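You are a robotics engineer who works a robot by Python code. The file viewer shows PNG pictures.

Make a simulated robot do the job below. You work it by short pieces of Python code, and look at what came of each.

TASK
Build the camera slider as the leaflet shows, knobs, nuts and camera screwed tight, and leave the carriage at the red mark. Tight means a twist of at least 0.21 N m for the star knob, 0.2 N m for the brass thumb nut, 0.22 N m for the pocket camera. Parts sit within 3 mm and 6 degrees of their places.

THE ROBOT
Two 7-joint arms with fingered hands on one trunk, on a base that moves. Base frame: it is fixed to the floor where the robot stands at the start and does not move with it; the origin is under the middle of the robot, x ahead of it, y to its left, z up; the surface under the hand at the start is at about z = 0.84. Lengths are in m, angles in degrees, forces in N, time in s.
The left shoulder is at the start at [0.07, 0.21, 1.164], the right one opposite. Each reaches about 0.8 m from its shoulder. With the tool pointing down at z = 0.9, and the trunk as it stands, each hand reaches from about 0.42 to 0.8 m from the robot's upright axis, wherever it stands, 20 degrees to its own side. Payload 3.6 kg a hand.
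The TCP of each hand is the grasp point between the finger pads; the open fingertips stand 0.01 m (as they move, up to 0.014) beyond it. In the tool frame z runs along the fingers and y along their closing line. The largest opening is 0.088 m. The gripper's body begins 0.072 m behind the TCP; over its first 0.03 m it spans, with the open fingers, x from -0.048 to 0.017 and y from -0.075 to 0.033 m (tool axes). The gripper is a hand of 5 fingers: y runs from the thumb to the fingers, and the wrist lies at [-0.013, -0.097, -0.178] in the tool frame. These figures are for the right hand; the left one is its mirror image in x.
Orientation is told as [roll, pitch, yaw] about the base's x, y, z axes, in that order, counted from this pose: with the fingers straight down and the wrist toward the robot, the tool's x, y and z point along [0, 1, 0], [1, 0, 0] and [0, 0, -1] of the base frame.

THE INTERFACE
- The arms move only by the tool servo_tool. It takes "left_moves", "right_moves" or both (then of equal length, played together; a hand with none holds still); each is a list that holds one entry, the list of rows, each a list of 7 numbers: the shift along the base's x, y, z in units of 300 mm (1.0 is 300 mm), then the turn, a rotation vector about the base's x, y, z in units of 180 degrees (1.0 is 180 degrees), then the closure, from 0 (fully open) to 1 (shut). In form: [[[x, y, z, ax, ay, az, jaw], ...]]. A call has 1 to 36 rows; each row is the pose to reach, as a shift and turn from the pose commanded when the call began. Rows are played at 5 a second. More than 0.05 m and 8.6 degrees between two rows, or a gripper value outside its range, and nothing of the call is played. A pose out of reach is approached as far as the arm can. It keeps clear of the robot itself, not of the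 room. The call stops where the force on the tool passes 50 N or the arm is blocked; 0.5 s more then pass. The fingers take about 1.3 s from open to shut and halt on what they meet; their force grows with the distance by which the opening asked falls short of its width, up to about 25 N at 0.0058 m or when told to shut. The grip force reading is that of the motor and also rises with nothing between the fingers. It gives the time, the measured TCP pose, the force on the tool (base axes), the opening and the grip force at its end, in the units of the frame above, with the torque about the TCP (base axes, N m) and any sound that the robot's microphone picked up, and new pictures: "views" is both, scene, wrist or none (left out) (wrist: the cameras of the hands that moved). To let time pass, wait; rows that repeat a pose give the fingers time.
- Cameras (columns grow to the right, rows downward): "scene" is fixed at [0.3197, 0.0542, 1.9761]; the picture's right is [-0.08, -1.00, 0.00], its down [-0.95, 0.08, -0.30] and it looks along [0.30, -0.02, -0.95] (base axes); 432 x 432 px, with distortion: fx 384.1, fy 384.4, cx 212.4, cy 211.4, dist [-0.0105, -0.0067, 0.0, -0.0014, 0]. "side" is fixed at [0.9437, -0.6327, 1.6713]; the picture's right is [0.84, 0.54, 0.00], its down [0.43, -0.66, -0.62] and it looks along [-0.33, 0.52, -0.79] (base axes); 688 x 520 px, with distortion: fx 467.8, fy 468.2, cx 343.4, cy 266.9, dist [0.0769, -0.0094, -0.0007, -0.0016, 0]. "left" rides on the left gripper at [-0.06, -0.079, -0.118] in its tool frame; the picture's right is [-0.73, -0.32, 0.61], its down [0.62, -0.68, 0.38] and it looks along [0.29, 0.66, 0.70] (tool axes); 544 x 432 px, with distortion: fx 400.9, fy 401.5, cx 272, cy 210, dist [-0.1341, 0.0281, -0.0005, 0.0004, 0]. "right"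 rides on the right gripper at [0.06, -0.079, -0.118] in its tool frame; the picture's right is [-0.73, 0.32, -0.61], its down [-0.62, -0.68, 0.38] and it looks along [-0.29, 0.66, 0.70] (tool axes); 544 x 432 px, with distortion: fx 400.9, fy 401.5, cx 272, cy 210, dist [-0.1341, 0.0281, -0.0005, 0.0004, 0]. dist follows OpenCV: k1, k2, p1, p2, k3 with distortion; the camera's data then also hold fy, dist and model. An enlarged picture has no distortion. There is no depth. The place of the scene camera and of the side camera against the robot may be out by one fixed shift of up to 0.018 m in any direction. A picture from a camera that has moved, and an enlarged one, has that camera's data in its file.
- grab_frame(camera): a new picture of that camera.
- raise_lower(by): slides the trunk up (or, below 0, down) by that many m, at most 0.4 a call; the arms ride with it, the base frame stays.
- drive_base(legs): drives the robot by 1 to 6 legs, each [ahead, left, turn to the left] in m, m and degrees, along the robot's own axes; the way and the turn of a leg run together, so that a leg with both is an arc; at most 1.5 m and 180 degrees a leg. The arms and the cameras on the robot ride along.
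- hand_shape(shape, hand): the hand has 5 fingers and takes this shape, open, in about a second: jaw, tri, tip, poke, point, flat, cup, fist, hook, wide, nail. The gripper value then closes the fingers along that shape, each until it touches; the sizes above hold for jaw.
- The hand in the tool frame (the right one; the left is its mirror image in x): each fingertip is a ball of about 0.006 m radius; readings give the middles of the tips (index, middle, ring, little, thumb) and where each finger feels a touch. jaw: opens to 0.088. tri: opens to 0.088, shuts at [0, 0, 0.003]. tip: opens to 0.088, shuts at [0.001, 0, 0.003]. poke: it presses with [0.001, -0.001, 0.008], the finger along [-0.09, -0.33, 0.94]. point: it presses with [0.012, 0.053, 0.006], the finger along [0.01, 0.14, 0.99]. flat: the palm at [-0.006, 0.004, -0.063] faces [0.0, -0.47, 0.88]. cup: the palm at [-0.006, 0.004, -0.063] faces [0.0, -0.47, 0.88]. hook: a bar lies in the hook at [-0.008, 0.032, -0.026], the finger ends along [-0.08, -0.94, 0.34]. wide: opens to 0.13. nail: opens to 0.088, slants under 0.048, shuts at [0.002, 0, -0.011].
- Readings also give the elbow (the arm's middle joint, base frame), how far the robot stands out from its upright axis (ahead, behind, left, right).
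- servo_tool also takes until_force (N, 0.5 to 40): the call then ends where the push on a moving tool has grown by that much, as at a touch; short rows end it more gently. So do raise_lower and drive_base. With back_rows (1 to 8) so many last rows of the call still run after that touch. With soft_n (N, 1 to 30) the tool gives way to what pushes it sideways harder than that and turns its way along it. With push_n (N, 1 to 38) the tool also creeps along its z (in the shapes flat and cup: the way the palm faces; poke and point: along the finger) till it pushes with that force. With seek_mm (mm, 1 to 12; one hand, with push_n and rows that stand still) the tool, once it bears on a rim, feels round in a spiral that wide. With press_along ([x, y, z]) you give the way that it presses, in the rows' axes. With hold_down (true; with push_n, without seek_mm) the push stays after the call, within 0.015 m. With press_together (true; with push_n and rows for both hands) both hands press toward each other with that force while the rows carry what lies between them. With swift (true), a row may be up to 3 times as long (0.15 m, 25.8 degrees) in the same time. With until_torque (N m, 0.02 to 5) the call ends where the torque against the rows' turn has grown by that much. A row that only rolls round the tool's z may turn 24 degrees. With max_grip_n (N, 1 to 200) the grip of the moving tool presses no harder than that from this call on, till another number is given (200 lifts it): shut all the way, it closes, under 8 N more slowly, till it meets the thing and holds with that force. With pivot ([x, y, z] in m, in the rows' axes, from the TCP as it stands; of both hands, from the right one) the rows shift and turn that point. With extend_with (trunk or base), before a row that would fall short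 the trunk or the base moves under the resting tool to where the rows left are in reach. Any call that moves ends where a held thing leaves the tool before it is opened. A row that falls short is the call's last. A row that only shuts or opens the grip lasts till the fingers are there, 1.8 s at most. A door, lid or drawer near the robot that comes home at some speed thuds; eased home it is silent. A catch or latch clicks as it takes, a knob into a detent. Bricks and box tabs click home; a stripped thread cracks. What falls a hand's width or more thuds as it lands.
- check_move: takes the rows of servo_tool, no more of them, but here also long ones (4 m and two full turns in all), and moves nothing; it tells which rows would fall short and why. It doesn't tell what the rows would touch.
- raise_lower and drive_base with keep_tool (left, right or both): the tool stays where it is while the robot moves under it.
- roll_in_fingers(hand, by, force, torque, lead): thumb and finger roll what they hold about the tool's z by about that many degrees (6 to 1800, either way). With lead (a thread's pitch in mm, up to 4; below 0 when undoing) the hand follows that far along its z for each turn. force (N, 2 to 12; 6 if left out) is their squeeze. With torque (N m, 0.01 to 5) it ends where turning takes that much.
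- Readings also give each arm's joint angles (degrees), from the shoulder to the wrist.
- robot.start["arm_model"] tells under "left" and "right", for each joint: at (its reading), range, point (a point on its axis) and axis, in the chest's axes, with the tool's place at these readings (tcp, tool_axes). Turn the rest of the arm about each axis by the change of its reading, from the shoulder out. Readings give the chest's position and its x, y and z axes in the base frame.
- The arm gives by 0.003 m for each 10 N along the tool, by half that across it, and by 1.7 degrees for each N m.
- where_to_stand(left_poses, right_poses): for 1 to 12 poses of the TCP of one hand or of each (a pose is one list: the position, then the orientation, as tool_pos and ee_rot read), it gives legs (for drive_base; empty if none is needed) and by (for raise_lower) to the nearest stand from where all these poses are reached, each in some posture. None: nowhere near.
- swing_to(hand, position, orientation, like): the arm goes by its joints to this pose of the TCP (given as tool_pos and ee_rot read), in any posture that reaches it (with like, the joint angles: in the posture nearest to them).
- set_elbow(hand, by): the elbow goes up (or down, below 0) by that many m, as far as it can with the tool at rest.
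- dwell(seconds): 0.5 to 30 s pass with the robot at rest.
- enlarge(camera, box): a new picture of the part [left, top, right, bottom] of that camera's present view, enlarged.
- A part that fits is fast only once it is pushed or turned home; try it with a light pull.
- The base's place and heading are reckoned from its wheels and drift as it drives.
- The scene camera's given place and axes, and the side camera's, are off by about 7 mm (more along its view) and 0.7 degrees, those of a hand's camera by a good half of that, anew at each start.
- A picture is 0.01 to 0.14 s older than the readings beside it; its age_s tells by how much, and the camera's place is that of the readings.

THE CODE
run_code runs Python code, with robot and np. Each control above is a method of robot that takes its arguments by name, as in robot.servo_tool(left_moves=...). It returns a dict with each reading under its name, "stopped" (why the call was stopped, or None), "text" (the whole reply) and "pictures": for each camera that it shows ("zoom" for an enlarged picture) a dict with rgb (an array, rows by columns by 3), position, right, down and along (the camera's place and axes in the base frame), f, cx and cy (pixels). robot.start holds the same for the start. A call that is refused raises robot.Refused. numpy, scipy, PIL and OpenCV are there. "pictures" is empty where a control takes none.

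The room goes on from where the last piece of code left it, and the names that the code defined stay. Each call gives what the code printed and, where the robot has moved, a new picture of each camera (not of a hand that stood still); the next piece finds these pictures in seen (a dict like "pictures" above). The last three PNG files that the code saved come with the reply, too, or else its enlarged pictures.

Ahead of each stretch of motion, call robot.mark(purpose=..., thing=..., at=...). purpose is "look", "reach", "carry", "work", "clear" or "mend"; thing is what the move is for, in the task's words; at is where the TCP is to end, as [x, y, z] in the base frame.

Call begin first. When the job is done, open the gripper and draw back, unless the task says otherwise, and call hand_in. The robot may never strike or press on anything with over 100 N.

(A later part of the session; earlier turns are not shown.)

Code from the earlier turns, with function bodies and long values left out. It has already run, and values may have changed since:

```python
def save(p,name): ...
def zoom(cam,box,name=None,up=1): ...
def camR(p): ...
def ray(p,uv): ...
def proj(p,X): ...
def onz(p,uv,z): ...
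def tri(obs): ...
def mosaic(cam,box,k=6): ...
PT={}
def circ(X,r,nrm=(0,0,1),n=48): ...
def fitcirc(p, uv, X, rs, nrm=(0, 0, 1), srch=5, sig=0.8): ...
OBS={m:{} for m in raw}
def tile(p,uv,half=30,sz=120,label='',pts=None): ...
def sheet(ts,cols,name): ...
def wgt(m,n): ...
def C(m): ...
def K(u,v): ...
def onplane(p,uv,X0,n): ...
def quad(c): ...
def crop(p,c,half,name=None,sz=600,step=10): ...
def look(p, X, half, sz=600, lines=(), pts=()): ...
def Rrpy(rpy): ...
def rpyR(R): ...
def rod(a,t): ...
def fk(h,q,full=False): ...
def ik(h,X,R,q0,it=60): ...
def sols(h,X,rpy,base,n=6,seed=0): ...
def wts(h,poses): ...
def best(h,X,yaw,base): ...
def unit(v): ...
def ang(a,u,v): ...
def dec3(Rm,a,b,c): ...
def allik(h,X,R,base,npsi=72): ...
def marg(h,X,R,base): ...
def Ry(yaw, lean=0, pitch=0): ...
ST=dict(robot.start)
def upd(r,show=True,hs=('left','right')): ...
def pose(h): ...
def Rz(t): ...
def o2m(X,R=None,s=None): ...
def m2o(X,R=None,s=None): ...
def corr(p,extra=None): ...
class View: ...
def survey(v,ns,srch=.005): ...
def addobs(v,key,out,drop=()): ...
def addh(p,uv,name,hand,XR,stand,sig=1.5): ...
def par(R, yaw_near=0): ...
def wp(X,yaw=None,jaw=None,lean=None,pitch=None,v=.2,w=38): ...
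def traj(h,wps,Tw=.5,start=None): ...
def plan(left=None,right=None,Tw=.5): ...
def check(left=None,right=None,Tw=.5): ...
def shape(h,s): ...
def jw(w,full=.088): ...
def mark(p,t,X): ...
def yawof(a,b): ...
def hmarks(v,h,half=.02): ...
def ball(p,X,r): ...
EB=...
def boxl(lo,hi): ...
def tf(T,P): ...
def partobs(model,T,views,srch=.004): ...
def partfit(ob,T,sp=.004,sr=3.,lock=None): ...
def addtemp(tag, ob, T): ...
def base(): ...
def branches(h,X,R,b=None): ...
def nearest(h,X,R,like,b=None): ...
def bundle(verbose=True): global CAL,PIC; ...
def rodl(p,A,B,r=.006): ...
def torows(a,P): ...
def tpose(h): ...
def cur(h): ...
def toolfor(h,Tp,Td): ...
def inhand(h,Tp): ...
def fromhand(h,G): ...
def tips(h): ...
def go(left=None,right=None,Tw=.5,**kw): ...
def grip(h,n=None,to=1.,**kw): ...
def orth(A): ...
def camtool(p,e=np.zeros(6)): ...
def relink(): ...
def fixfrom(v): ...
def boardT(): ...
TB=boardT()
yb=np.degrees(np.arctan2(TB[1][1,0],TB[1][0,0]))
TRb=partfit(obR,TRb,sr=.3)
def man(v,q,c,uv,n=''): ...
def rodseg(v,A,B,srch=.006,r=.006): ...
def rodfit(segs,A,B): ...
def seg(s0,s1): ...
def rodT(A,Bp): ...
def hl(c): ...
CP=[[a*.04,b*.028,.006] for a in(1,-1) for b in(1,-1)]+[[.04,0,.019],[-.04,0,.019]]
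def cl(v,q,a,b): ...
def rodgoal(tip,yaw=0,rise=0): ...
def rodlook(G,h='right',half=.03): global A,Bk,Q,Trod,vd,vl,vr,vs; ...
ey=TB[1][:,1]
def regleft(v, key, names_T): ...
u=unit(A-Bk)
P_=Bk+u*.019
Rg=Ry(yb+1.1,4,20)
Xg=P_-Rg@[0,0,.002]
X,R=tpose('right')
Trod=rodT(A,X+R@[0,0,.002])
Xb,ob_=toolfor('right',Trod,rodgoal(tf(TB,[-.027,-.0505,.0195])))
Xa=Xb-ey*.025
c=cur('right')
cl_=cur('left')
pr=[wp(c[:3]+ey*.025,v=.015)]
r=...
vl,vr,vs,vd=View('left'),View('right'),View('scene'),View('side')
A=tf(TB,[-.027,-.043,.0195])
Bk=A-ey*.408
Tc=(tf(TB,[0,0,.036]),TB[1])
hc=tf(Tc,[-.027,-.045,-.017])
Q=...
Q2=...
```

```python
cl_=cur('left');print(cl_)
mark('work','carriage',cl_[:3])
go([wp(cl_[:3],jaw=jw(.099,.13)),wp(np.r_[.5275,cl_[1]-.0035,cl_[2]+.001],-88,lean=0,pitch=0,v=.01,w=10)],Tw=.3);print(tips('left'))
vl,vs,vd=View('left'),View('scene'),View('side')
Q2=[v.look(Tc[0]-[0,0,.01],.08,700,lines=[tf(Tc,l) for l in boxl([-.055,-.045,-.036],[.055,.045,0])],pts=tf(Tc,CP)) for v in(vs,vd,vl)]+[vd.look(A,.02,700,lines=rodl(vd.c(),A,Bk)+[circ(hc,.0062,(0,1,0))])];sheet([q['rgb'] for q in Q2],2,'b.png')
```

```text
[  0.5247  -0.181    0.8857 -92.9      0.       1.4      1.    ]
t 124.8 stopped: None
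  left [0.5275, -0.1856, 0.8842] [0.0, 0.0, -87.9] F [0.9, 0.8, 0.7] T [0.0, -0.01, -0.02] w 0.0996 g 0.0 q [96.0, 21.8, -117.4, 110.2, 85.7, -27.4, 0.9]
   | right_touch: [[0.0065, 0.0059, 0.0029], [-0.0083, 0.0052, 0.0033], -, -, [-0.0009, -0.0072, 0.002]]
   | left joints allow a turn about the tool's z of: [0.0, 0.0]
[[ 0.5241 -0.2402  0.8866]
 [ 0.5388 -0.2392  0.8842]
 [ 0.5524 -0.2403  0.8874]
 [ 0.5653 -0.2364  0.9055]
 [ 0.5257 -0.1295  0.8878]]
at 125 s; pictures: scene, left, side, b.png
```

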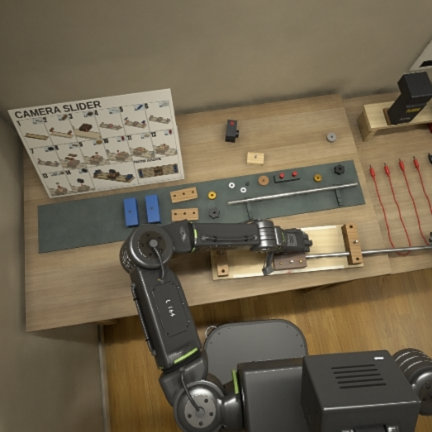

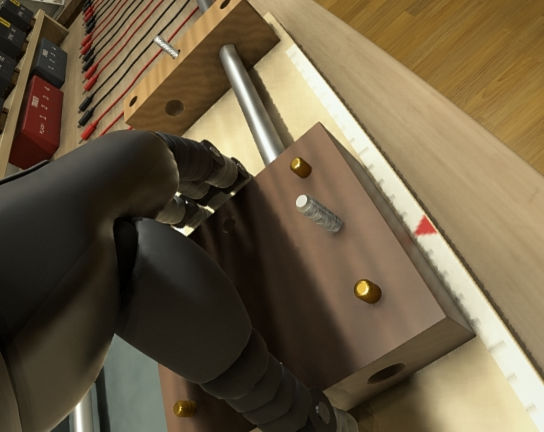

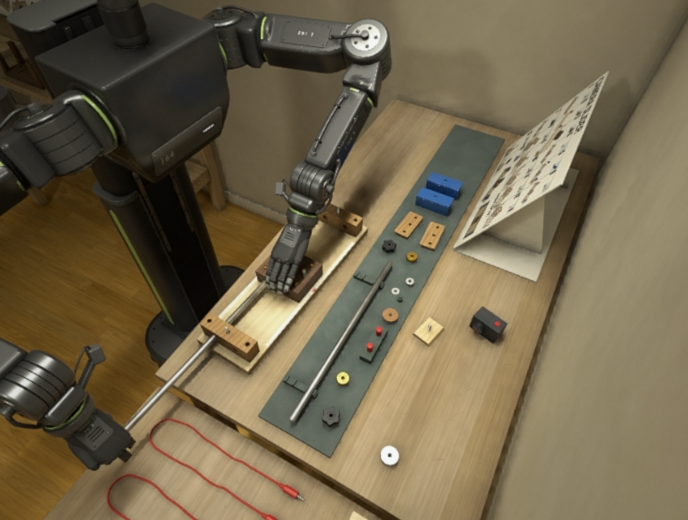

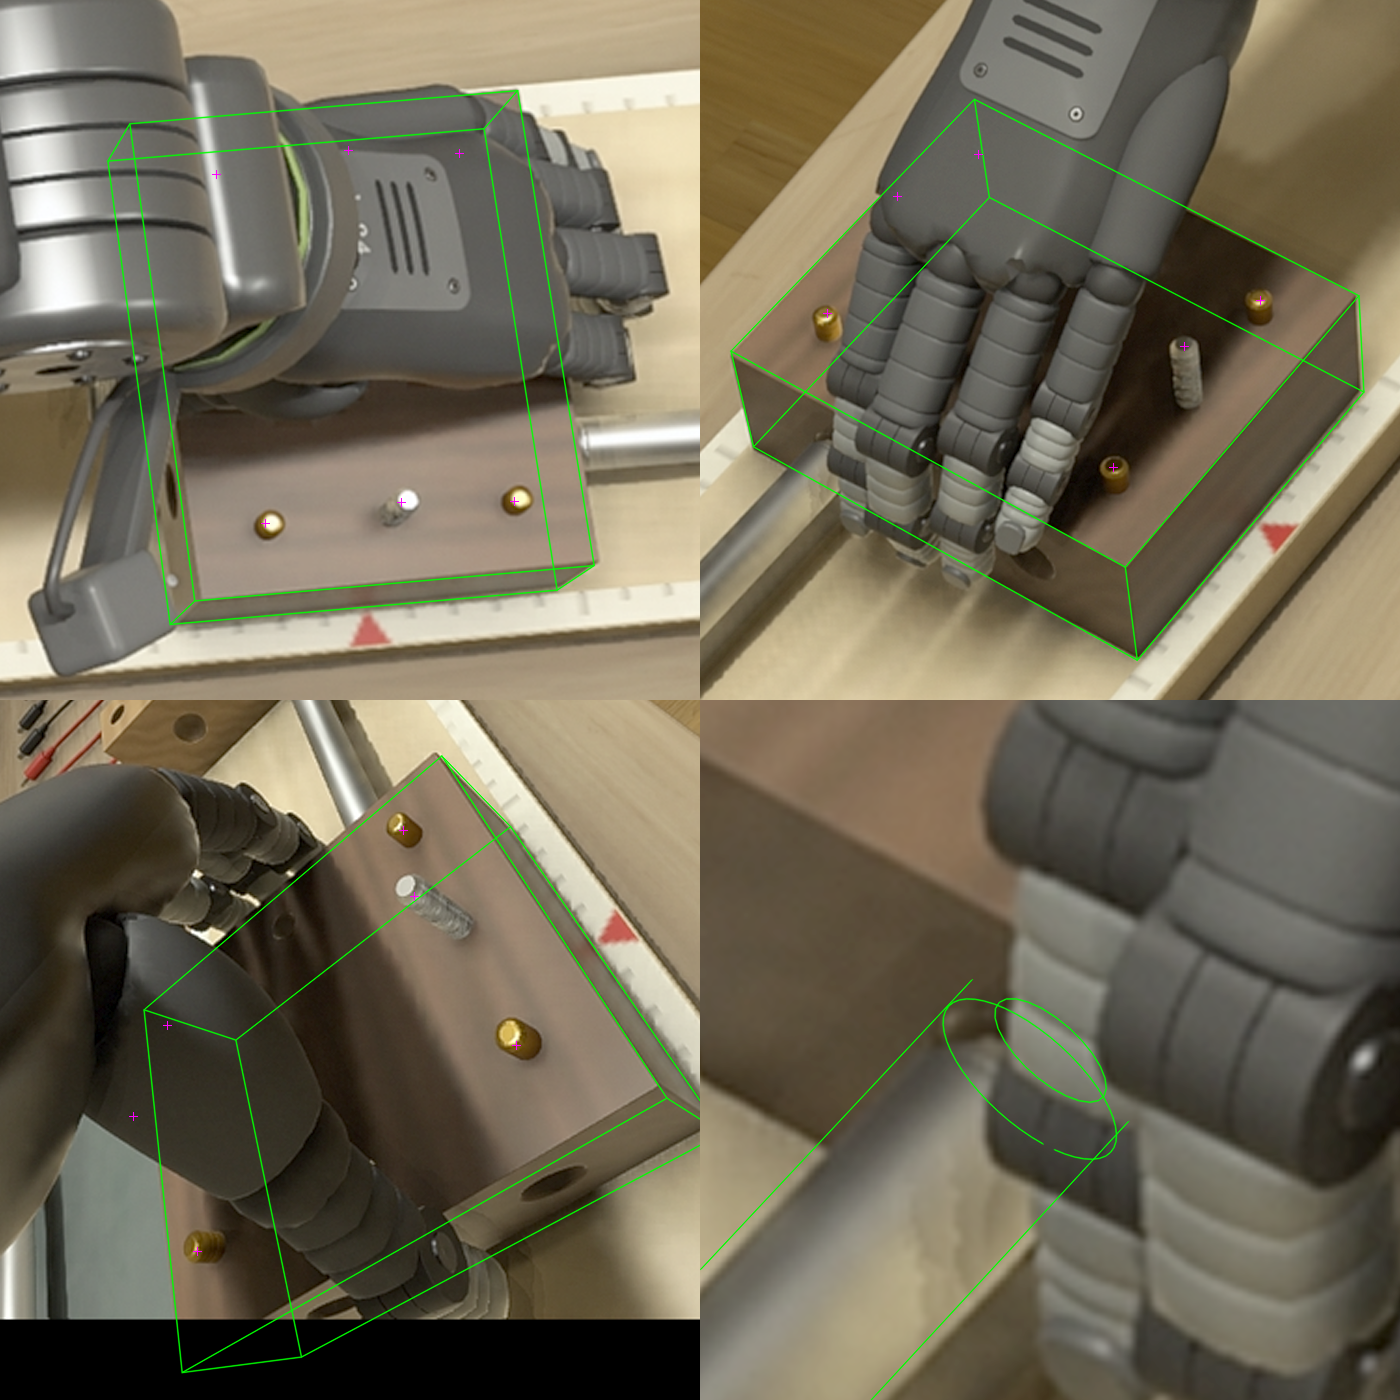

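```python
ob,ts=partobs({n:EB[n] for n in('f','n')},TRb,[vl],.003)
addobs(vl,'left8',{'ca_R_'+o[3]:o[2] for o in ob});m_=vl.look(PT['mkN'],.01,400,pts=[PT['mkN']])
A=tf(TB,[-.027,-.046,.019]);Bk=A-ey*.408
Q=[v.look(A-ey*.025,.028,600,lines=rodl(v.c(),A,Bk)) for v in(vs,vd,vl)]+[vd.look(A-ey*.11,.028,600,lines=rodl(vd.c(),A,Bk))]
sheet([q['rgb'] for q in Q],2,'a.png');save(m_,'b.png')
```

```text
at 125 s; pictures: a.png, b.png
```

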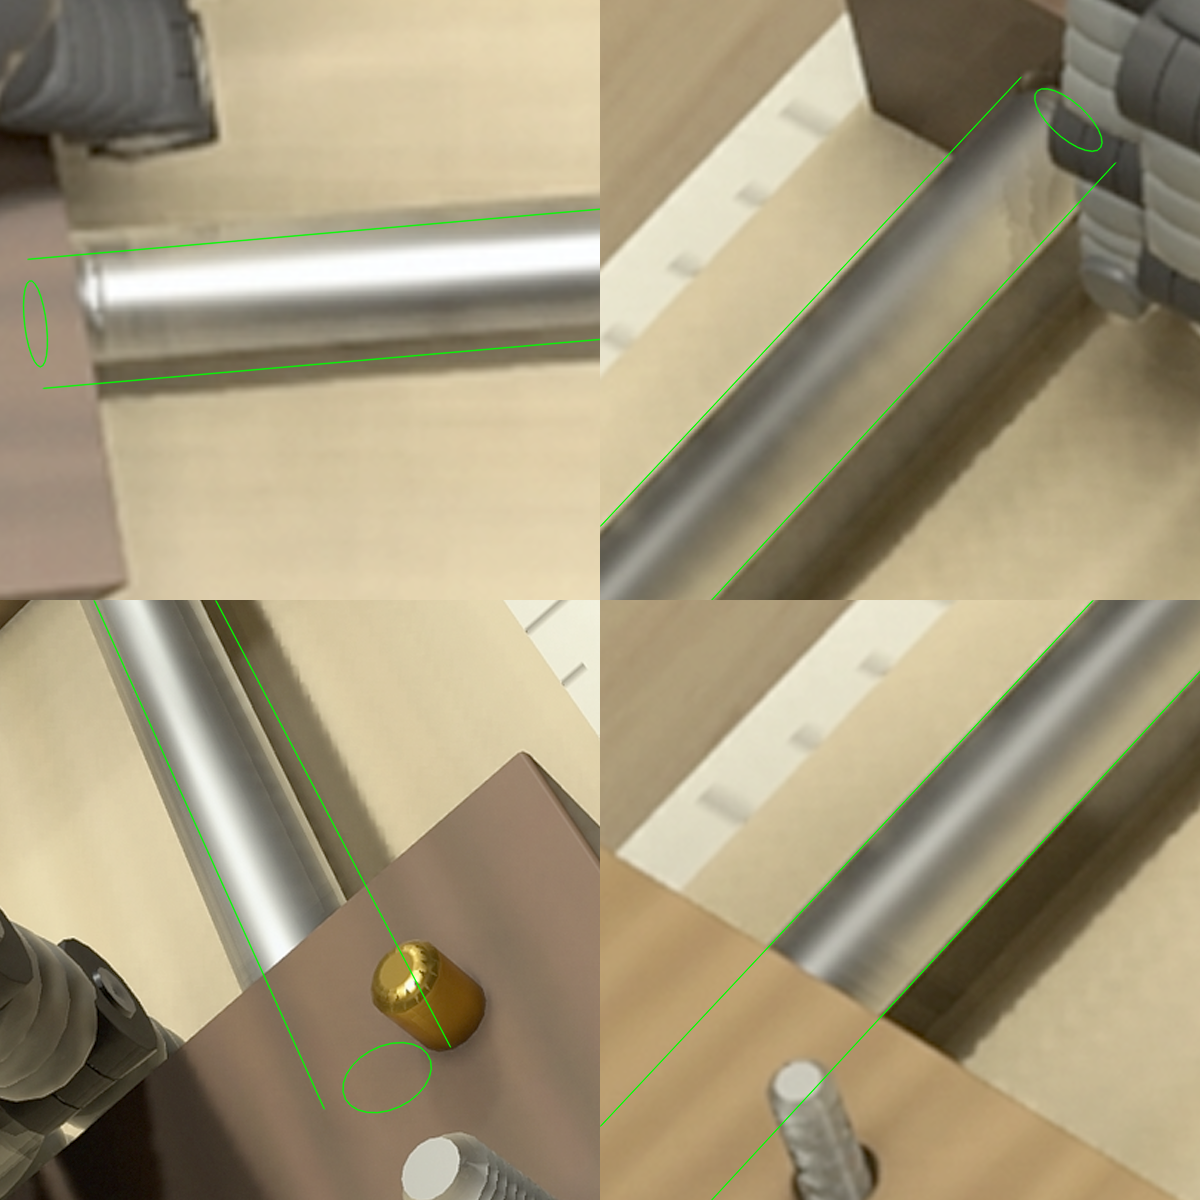

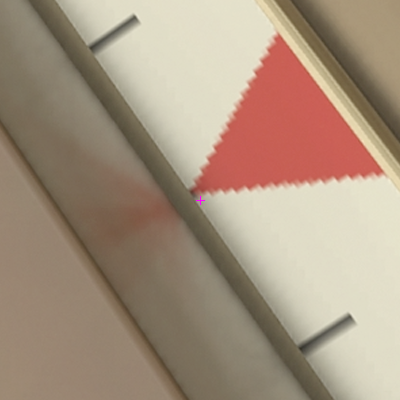

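```python
OBS['left8']['mkN']=vl.tov(m_,(191,192));bundle(False);TB=boardT();ey=TB[1][:,1]
segs=[cl(vs,Q[0],(120,299),(590,262)),cl(vd,Q[1],(420,173),(60,563)),cl(vl,Q[2],(148,5),(297,345)),cl(vd,Q[3],(545,35),(230,378))]
A,Bk=rodfit(segs,A,Bk);print('hole',tf(TB,[-.027,-.046,.019]))
Trod=rodT(A,Bk);Xb,ob_=toolfor('right',Trod,rodgoal(tf(TB,[-.027,-.046,.0192]),0,-.15));c=cur('right');print(Xb-c[:3],ob_,c)
Xb[1]=c[1]-.001
r=go(None,[wp(Xb,v=.004,w=2,**ob_),wp(Xb+ey*.025,v=.012)],Tw=.3,until_force=5);print(ST['right_fingertips'])
```

```text
rod tip [ 0.506  -0.2284  0.8815] rear [ 0.5    -0.6364  0.8735] yaw -0.83 rise 1.13 res [ 0.16 -0.08 -0.02 -0.19  0.07 -0.13  0.22 -0.04]
hole [ 0.5048 -0.2284  0.8793]
[0.0032 0.     0.0066] {'yaw': np.float64(-1.3178933745073922), 'lean': np.float64(-1.4574588582800365), 'pitch': np.float64(19.979972752894344)} [ 0.5044 -0.6148  0.88   -1.5    -0.1    20.      1.    ]
t 130.1 stopped: None
  right [0.5064, -0.5916, 0.8872] [-1.5, 19.7, -1.4] F [-0.6, -0.7, -1.3] T [-0.01, 0.02, 0.01] w 0.0071 g 7.9 q [110.5, 97.1, -123.9, 110.5, 76.0, -62.0, 17.6]
   | right_touch: [[0.0068, 0.0045, 0.003], [-0.0073, 0.0046, 0.0024], -, -, [-0.0004, -0.0066, 0.0017]]
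   | right joints allow a turn about the tool's z of: [40.0, -80.0]
[[0.0073, 0.009, 0.0028], [-0.0073, 0.0085, 0.003], [-0.0208, -0.0043, -0.0548], [-0.0306, -0.0046, -0.0595], [0.0, -0.0095, 0.0016]]
at 130 s; pictures: scene, right, side
```

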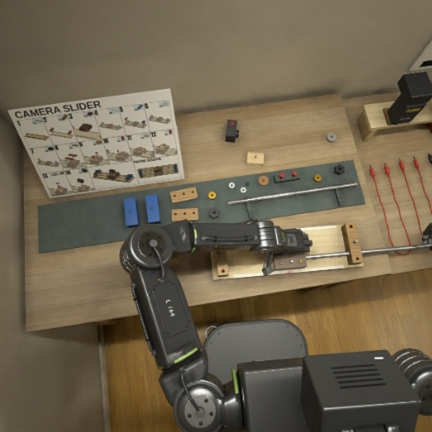

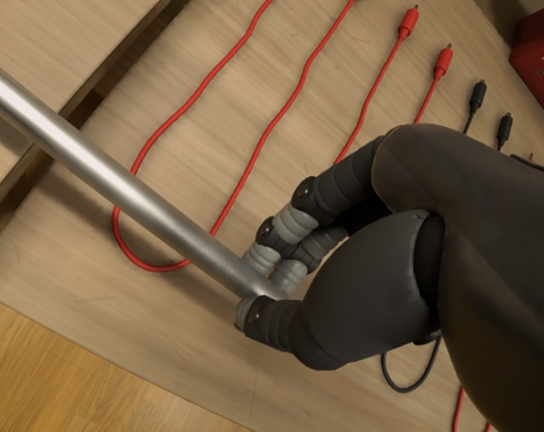

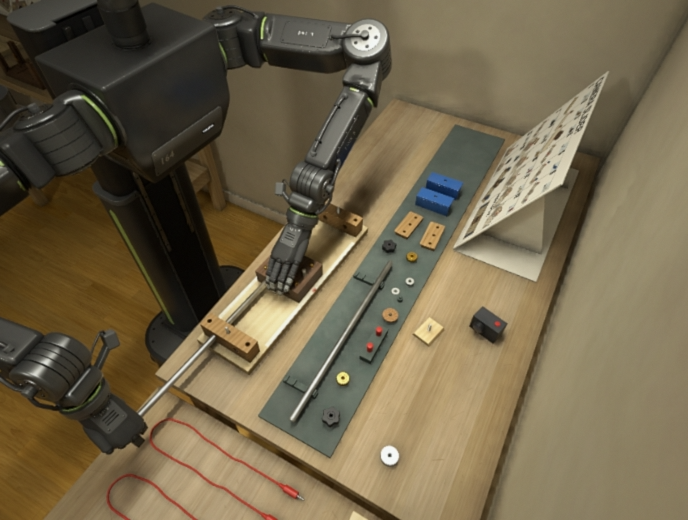

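```python
def online(side,y,z=.0200): return tf(TB,[side*.027,y,z])
off=np.array([.0013,0,.0021])
pr=[wp(online(-1,-.385)+off,-1.0,lean=0,v=.02,w=3),wp(online(-1,-.231)+off,v=.03)]
mark('work','first rod',pr[-1]['X'])
r=go(None,pr,Tw=.5,until_force=5);print(ST['right_fingertips'])
vl,vr,vs,vd=View('left'),View('right'),View('scene'),View('side')
Q=[vs.look(tf(TB,[0,0,.02]),.24,1000)];save(Q[0],'a.png')
```

```text
t 138.3 stopped: None
  right [0.5055, -0.415, 0.8843] [0.0, 19.8, -0.8] F [-0.1, -0.1, 0.5] T [0.04, -0.01, -0.01] w 0.0079 g 8.2 q [101.9, 78.9, -122.0, 131.4, 62.4, -63.9, 60.0]
   | right_touch: [[0.0076, 0.0048, 0.0032], [-0.0063, 0.0053, 0.0028], -, -, [0.0004, -0.0078, 0.0025]]
   | right joints allow a turn about the tool's z of: [60.0, -120.0]
[[0.008, 0.0075, 0.0036], [-0.0074, 0.0077, 0.0031], [-0.0208, -0.0043, -0.0548], [-0.0306, -0.0046, -0.0595], [0.0, -0.0095, 0.0016]]
at 138 s; pictures: scene, right, side, a.png
```

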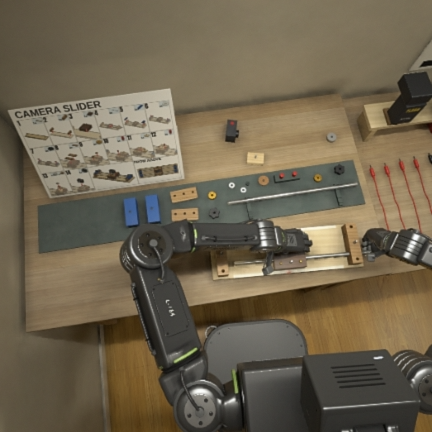

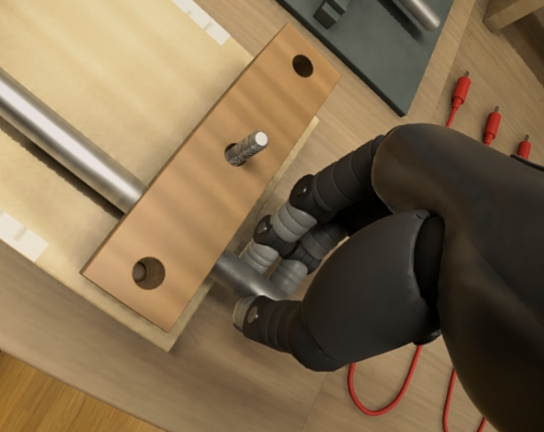

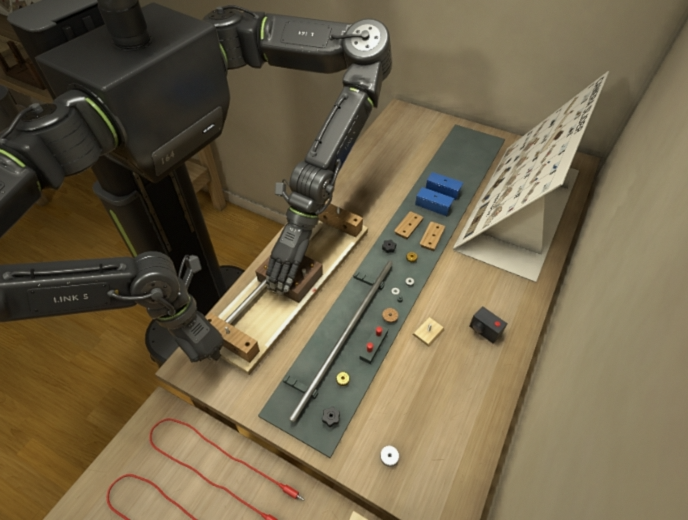

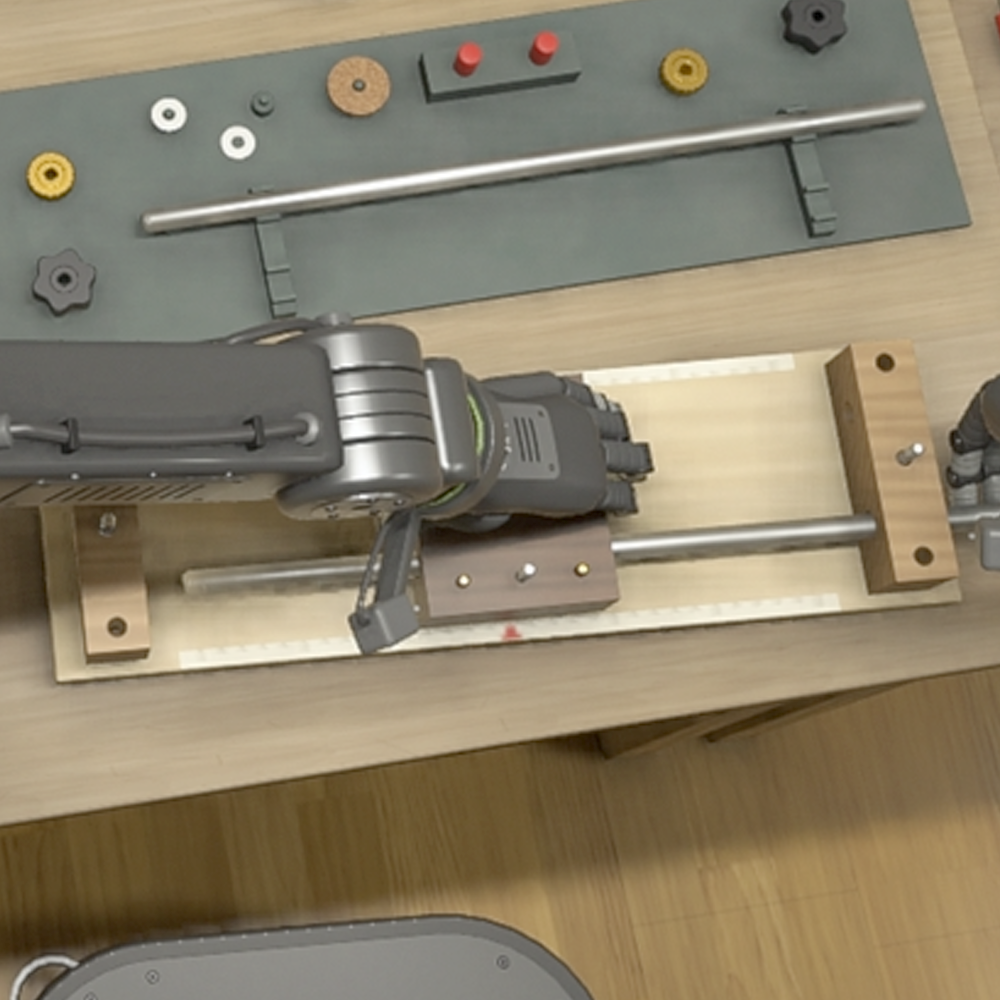

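```python
A=online(-1,.157);Bk=A-ey*.408
TLb=(tf(TB,[0,.19,.04]),TB[1]);TRb=(tf(TB,[0,-.19,.04]),TB[1])
Q=[v.look(A,.025,500,lines=rodl(v.c(),A,Bk)+[circ(online(-1,.175),.0066,(0,1,0))]) for v in(vs,vd)]+[vd.look(Bk,.025,500,lines=rodl(vd.c(),A,Bk))];sheet([q['rgb'] for q in Q],3,'a.png')
ob,ts=partobs({n:EB[n] for n in('f','n')},TRb,[vr,vs,vd,vl],.003);ob2,ts2=partobs({n:EB[n] for n in('f','n','rn','rf')},TLb,[vs,vd],.003);sheet(ts+ts2,8,'b.png')
```

```text
at 138 s; pictures: a.png, b.png
```

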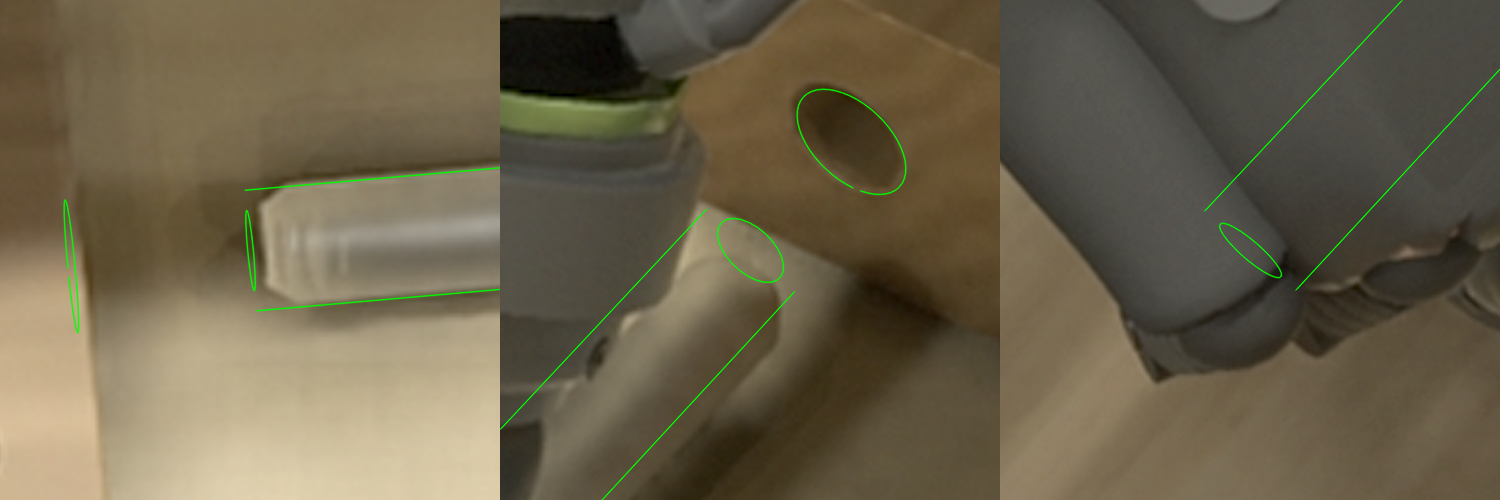

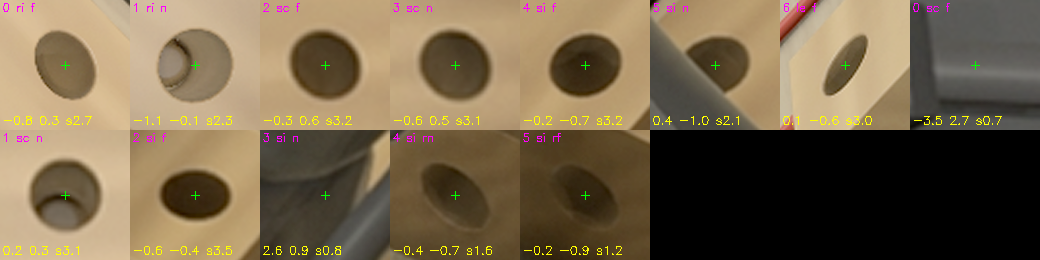

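```python
addobs(vr,'right4',{'ca_R_'+o[3]:o[2] for o in ob[:2]});bundle(False);fixfrom(vr);TB=boardT();ey=TB[1][:,1]
c=cur('right')
def pushrod(side,yend,label):
    # index fingertip on the rod's end face; yend: where the end is now (board frame)
    o=dict(yaw=yb,lean=25,pitch=15);Rp=Ry(yb,25,15);tip=np.array([.0067,.017,.003]);c=cur('right')
    at=lambda y: online(side,y-.006,.0198)-Rp@tip
    back=c[:3]+ey*((yend-.022)-np.dot(c[:3]-TB[0],ey))
    pr=[wp(c[:3],jaw=jw(.022)),wp(back+[0,0,.001],lean=12,v=.06,w=25),wp(at(yend-.008),v=.04,w=25,**o),wp(at(yend-.004),v=.03)]
    mark('reach','end of the '+label,at(yend));go(None,pr,Tw=.3);return at
at=pushrod(-1,-.2525,'first rod');print(tips('right')[0],online(-1,-.2625))
vr,vd=View('right'),View('side');E=online(-1,-.2525)
Q=[v.look(E,.03,600,lines=rodl(v.c(),E+ey*.04,E)+[ball(v.c(),tips('right')[0],.006)]) for v in(vr,vd)];sheet([q['rgb'] for q in Q],2,'a.png')
```

```text
right true-read [-0.5  1.6 -0.9] true [ 0.505  -0.4134  0.8834]
t 140.7 stopped: None
  right [0.4901, -0.4524, 0.8858] [24.9, 14.9, -0.5] F [-0.8, 0.3, -0.6] T [-0.04, -0.01, -0.01] w 0.0222 g 0.0 q [99.6, 99.7, -121.4, 125.1, 84.6, -42.8, 34.6]
   | right joints allow a turn about the tool's z of: [100.0, -100.0]
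[ 0.5041 -0.4452  0.8812] [ 0.504  -0.4449  0.8801]
at 141 s; pictures: scene, right, side, a.png
```

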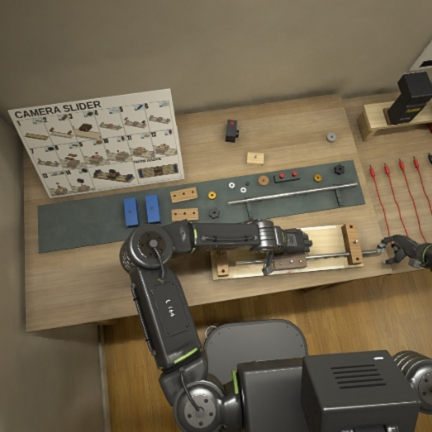

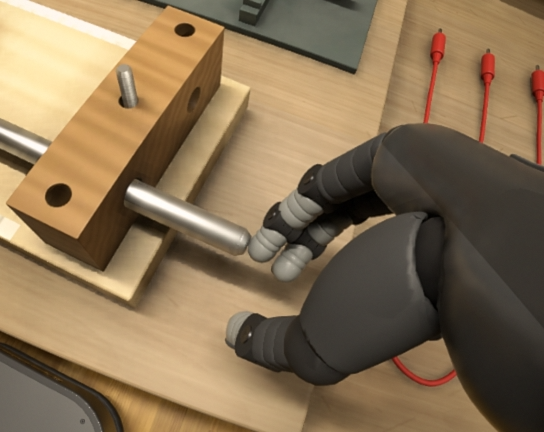

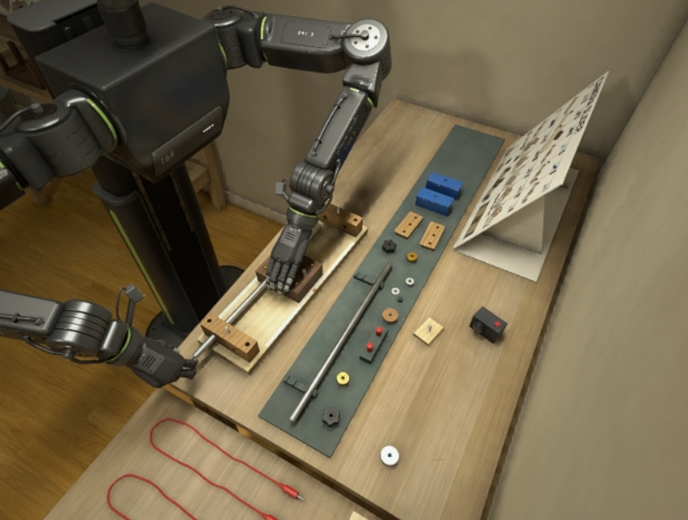

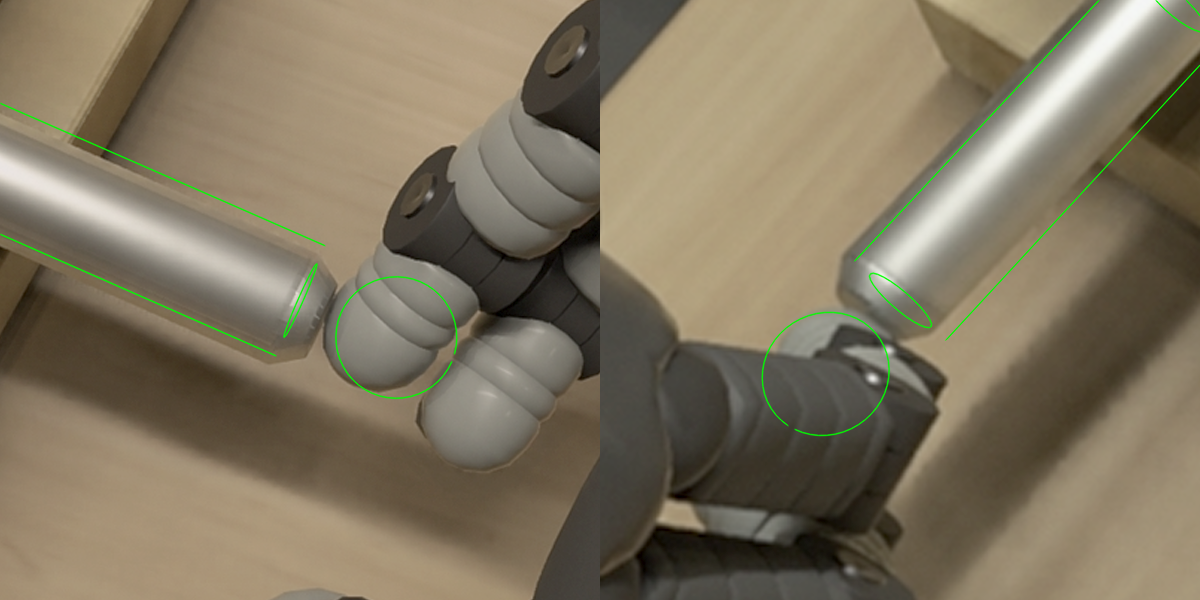

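```python
c=cur('right');Xe=c[:3]+ey*.051+[-.0008,0,0]
mark('work','first rod',Xe)
r=go(None,[wp(c[:3]+ey*.014+[-.0008,0,0],v=.025),wp(c[:3]+ey*.03+[-.0008,0,0],v=.012),wp(Xe,v=.02)],Tw=.3,until_force=5)
def rodends(side):
    global vr,vd,vs,Q
    vr,vd,vs=View('right'),View('side'),View('scene');E=online(side,-.205);E2=online(side,.205)
    Q=[v.look(E,.02,500,lines=[circ(E,.0066,(0,1,0))]) for v in(vr,vd)]+[vs.look(E2,.02,500,lines=[circ(E2,.0066,(0,1,0))]),vd.look(online(side,.175),.02,500,lines=[circ(online(side,.175),.0066,(0,1,0))])];sheet([q['rgb'] for q in Q],2,'a.png')
rodends(-1)
```

```text
t 143.6 stopped: stopped in row 12 (right hand): the force on the tool changed by as much as was asked; the commanded pose now lies on the row's line, as far along as the tool got
  right [0.489, -0.4279, 0.8854] [24.8, 15.0, -0.7] F [-0.3, -3.8, -0.4] T [-0.03, -0.01, -0.07] w 0.022 g 0.2 q [98.2, 97.4, -121.3, 128.6, 78.6, -41.8, 43.2]
   | right_touch: [[0.0115, 0.0172, 0.0058], -, -, -, -]
   | right joints allow a turn about the tool's z of: [110.0, -110.0]
   | stopped in row 12 (right hand): the force on the tool changed by as much as was asked; the commanded pose now lies on the row's line, as far along as the tool got
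at 144 s; pictures: scene, right, side, a.png
```

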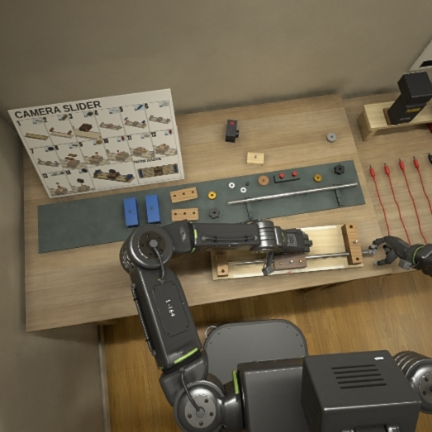

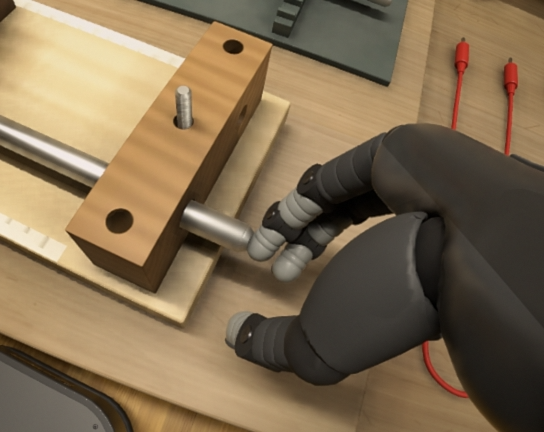

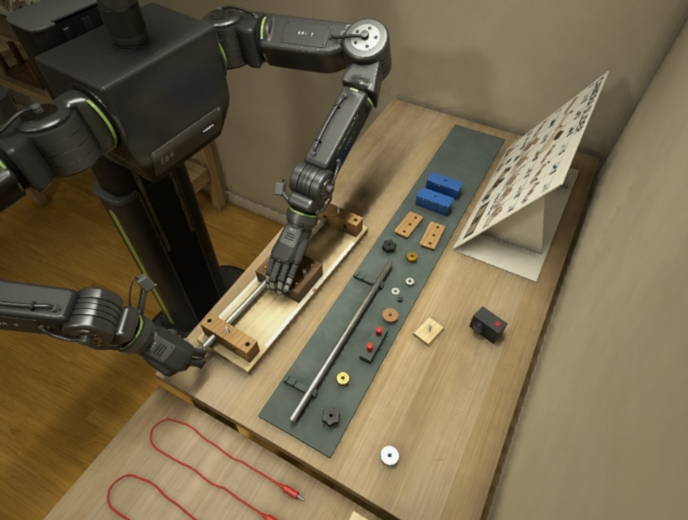

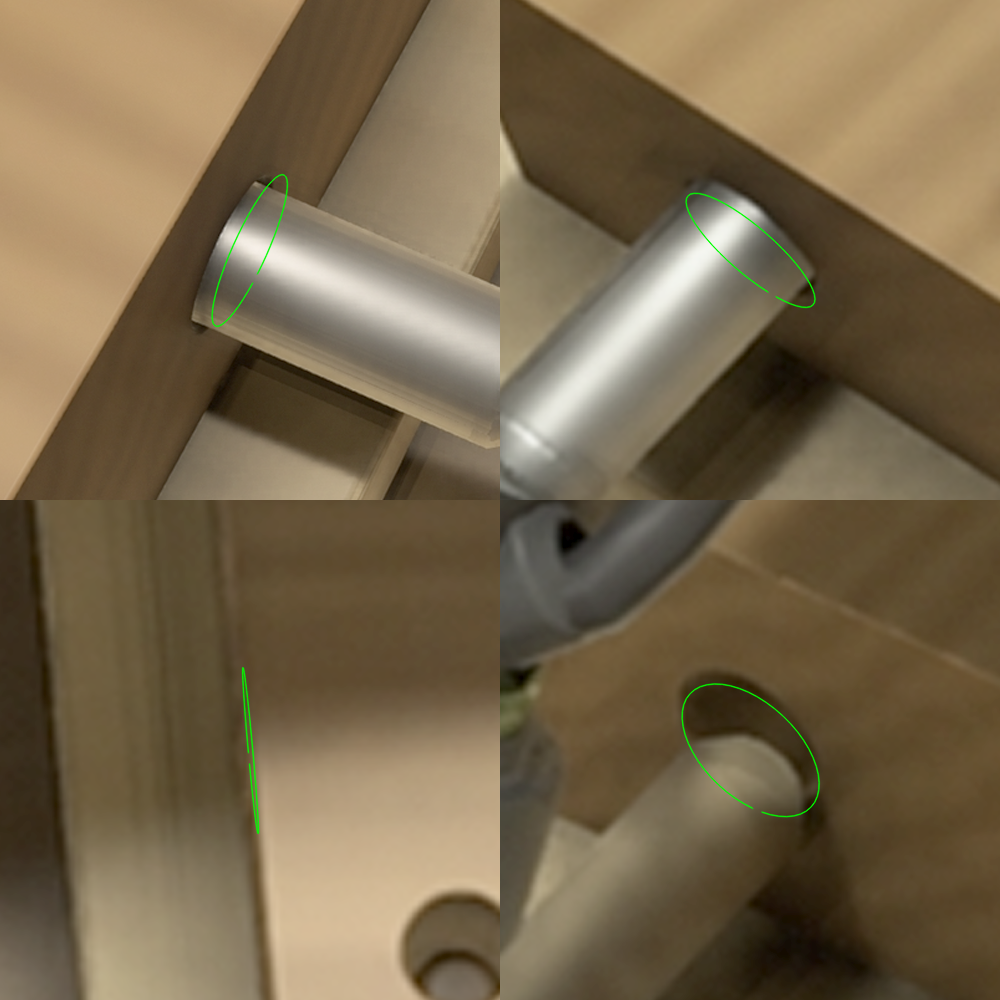

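```python
vl=View('left')
A=online(-1,.175);Bk=A-ey*.408
Q=[v.look(online(-1,.15),.035,600,lines=rodl(v.c(),A,Bk)) for v in(vs,vd)]+[v.look(Tc[0]-[0,0,.01],.08,600,lines=[tf(Tc,l) for l in boxl([-.055,-.045,-.036],[.055,.045,0])]+rodl(v.c(),A,Bk),pts=tf(Tc,CP)) for v in(vs,vd)];sheet([q['rgb'] for q in Q],2,'a.png')
Q2=[v.look(PT[n],.008,240,pts=[PT[n]]) for v,n in[(vs,'sR'),(vd,'sR'),(vs,'sL'),(vd,'sL'),(vs,'bNL'),(vd,'bFL'),(vd,'bFR'),(vs,'mkN')]];sheet([q['rgb'] for q in Q2],4,'b.png')
```

```text
at 144 s; pictures: a.png, b.png
```

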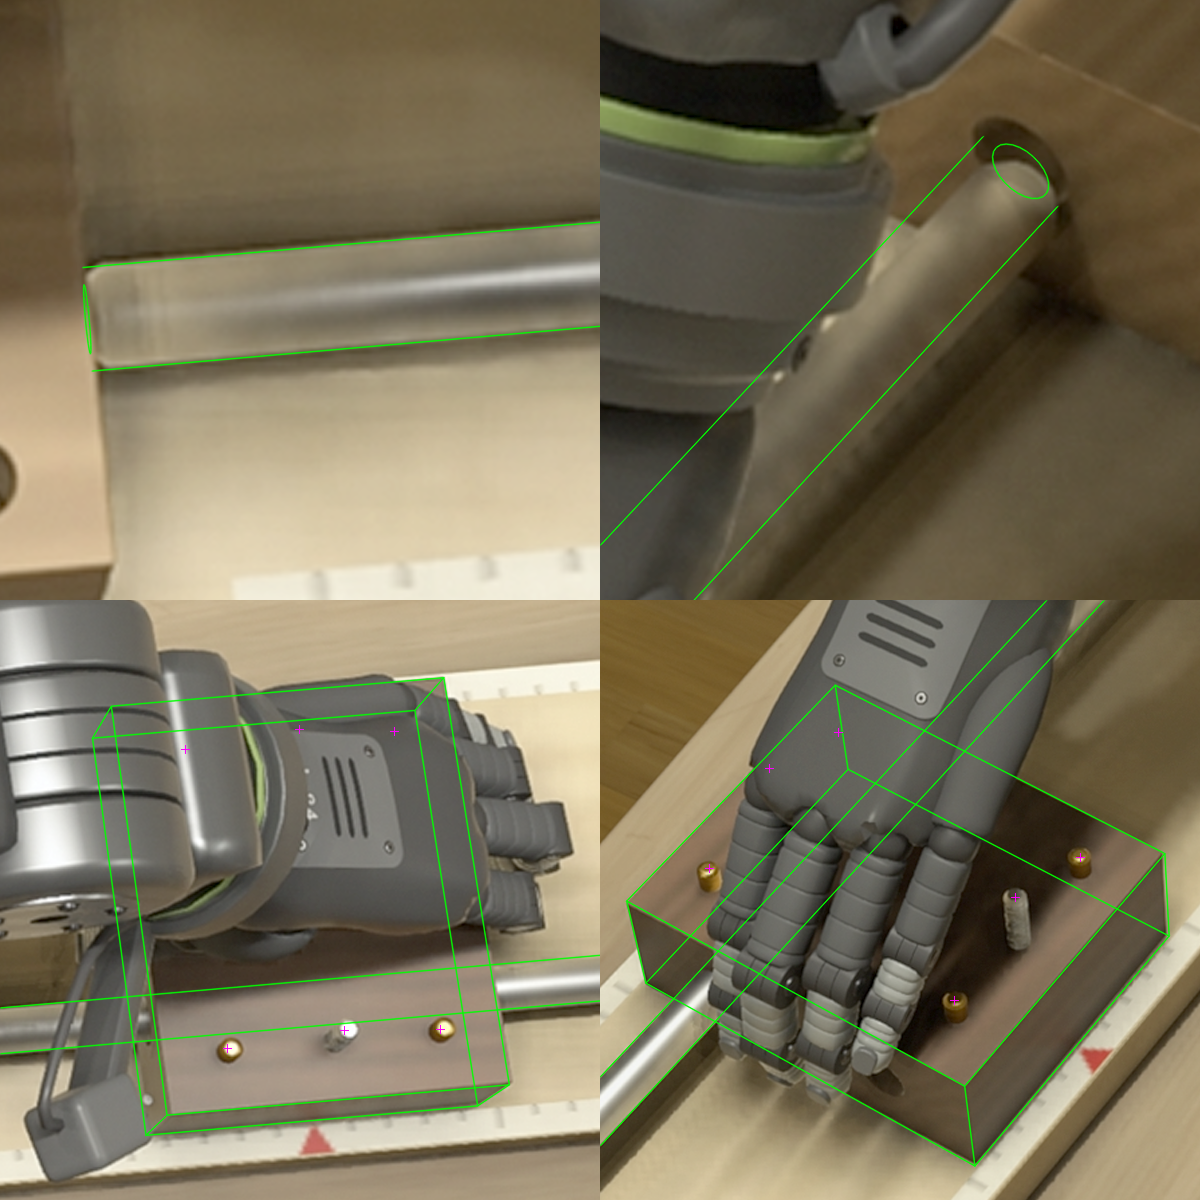

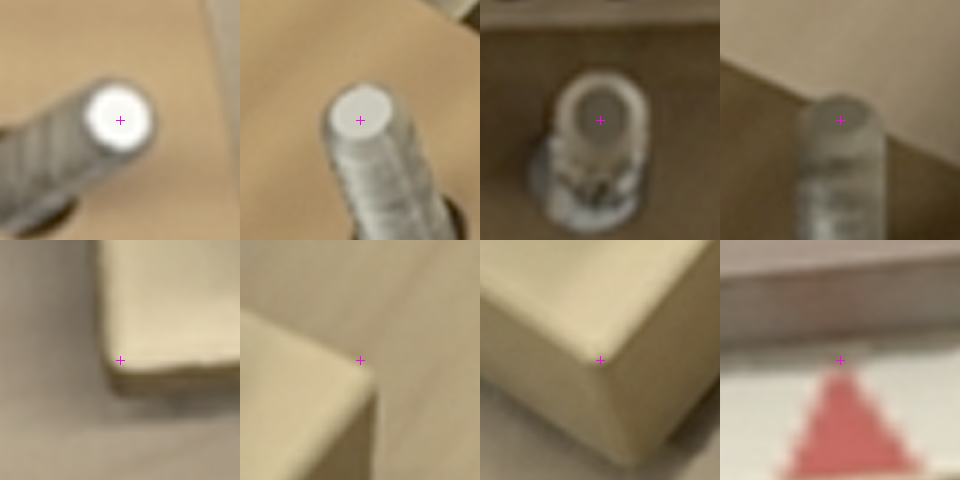

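```python
cl_=cur('left');c=cur('right')
mark('work','carriage',cl_[:3]+[0,.0025,.0012])
go([wp(np.r_[cl_[0],TB[0][1]-.0003,cl_[2]],-89.5,jaw=jw(.094,.13),v=.01)],[wp(c[:3]-ey*.001,v=.005)],Tw=.3,show=False)
grip('left',9)
cl_=cur('left');go([wp(cl_[:3]+[0,0,.0016],v=.004)],Tw=.3,hold=2)
vd,vs=View('side'),View('scene')
Q=[v.look(online(-1,.15),.035,600,lines=rodl(v.c(),A,Bk)) for v in(vs,vd)]+[v.look(Tc[0]-[0,0,.01],.08,600,lines=[tf(Tc,l) for l in boxl([-.055,-.045,-.036],[.055,.045,0])]+rodl(v.c(),A,Bk),pts=tf(Tc,CP)) for v in(vs,vd)];sheet([q['rgb'] for q in Q],2,'a.png')
```

```text
t 145.5 stopped: None
  left [0.5263, -0.1817, 0.8868] [-0.1, 0.2, -89.5] F [0.6, 1.5, 2.9] T [0.02, -0.02, 0.0] w 0.0862 g 9.6 q [95.8, 22.2, -116.9, 109.8, 89.3, -28.2, -4.1]
   | left_mean force: [0.74, 0.91, 2.64]
   | left_touch: [[-0.0057, 0.0476, -0.0107], [0.0089, 0.0466, 0.0022], [0.0219, 0.0467, -0.0021], -, [-0.0002, -0.0431, -0.011]]
   | right_mean force: [-0.25, -2.84, -0.29]
   | right_touch: [[0.0117, 0.018, 0.0059], -, -, -, -]
   | left joints allow a turn about the tool's z of: [0.0, 0.0]
   tips [[-0.005, 0.0521, -0.0002], [0.0088, 0.0509, 0.0017], [0.0226, 0.0513, -0.0006], [0.036, 0.0481, -0.0158], [-0.0002, -0.0494, 0.0007]]
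t 146.8 stopped: None
  left [0.5276, -0.1826, 0.8868] [-0.1, 0.1, -89.6] F [-0.9, 0.3, 0.6] T [-0.02, 0.05, -0.07] w 0.0838 g 8.6 q [95.7, 22.4, -116.7, 109.8, 89.8, -28.3, -4.8]
   | left_mean force: [-1.13, 0.74, 0.21]
   | left_touch: [[-0.0061, 0.0475, -0.0114], [0.0093, 0.0464, 0.0023], [0.0235, 0.0465, -0.0035], -, [-0.001, -0.0433, -0.0099]]
   | right_mean force: [0.47, -2.15, 0.01]
   | right_touch: [[0.0117, 0.0168, 0.0066], -, -, -, -]
   | left joints allow a turn about the tool's z of: [0.0, 0.0]
at 147 s; pictures: scene, left, side, a.png
```

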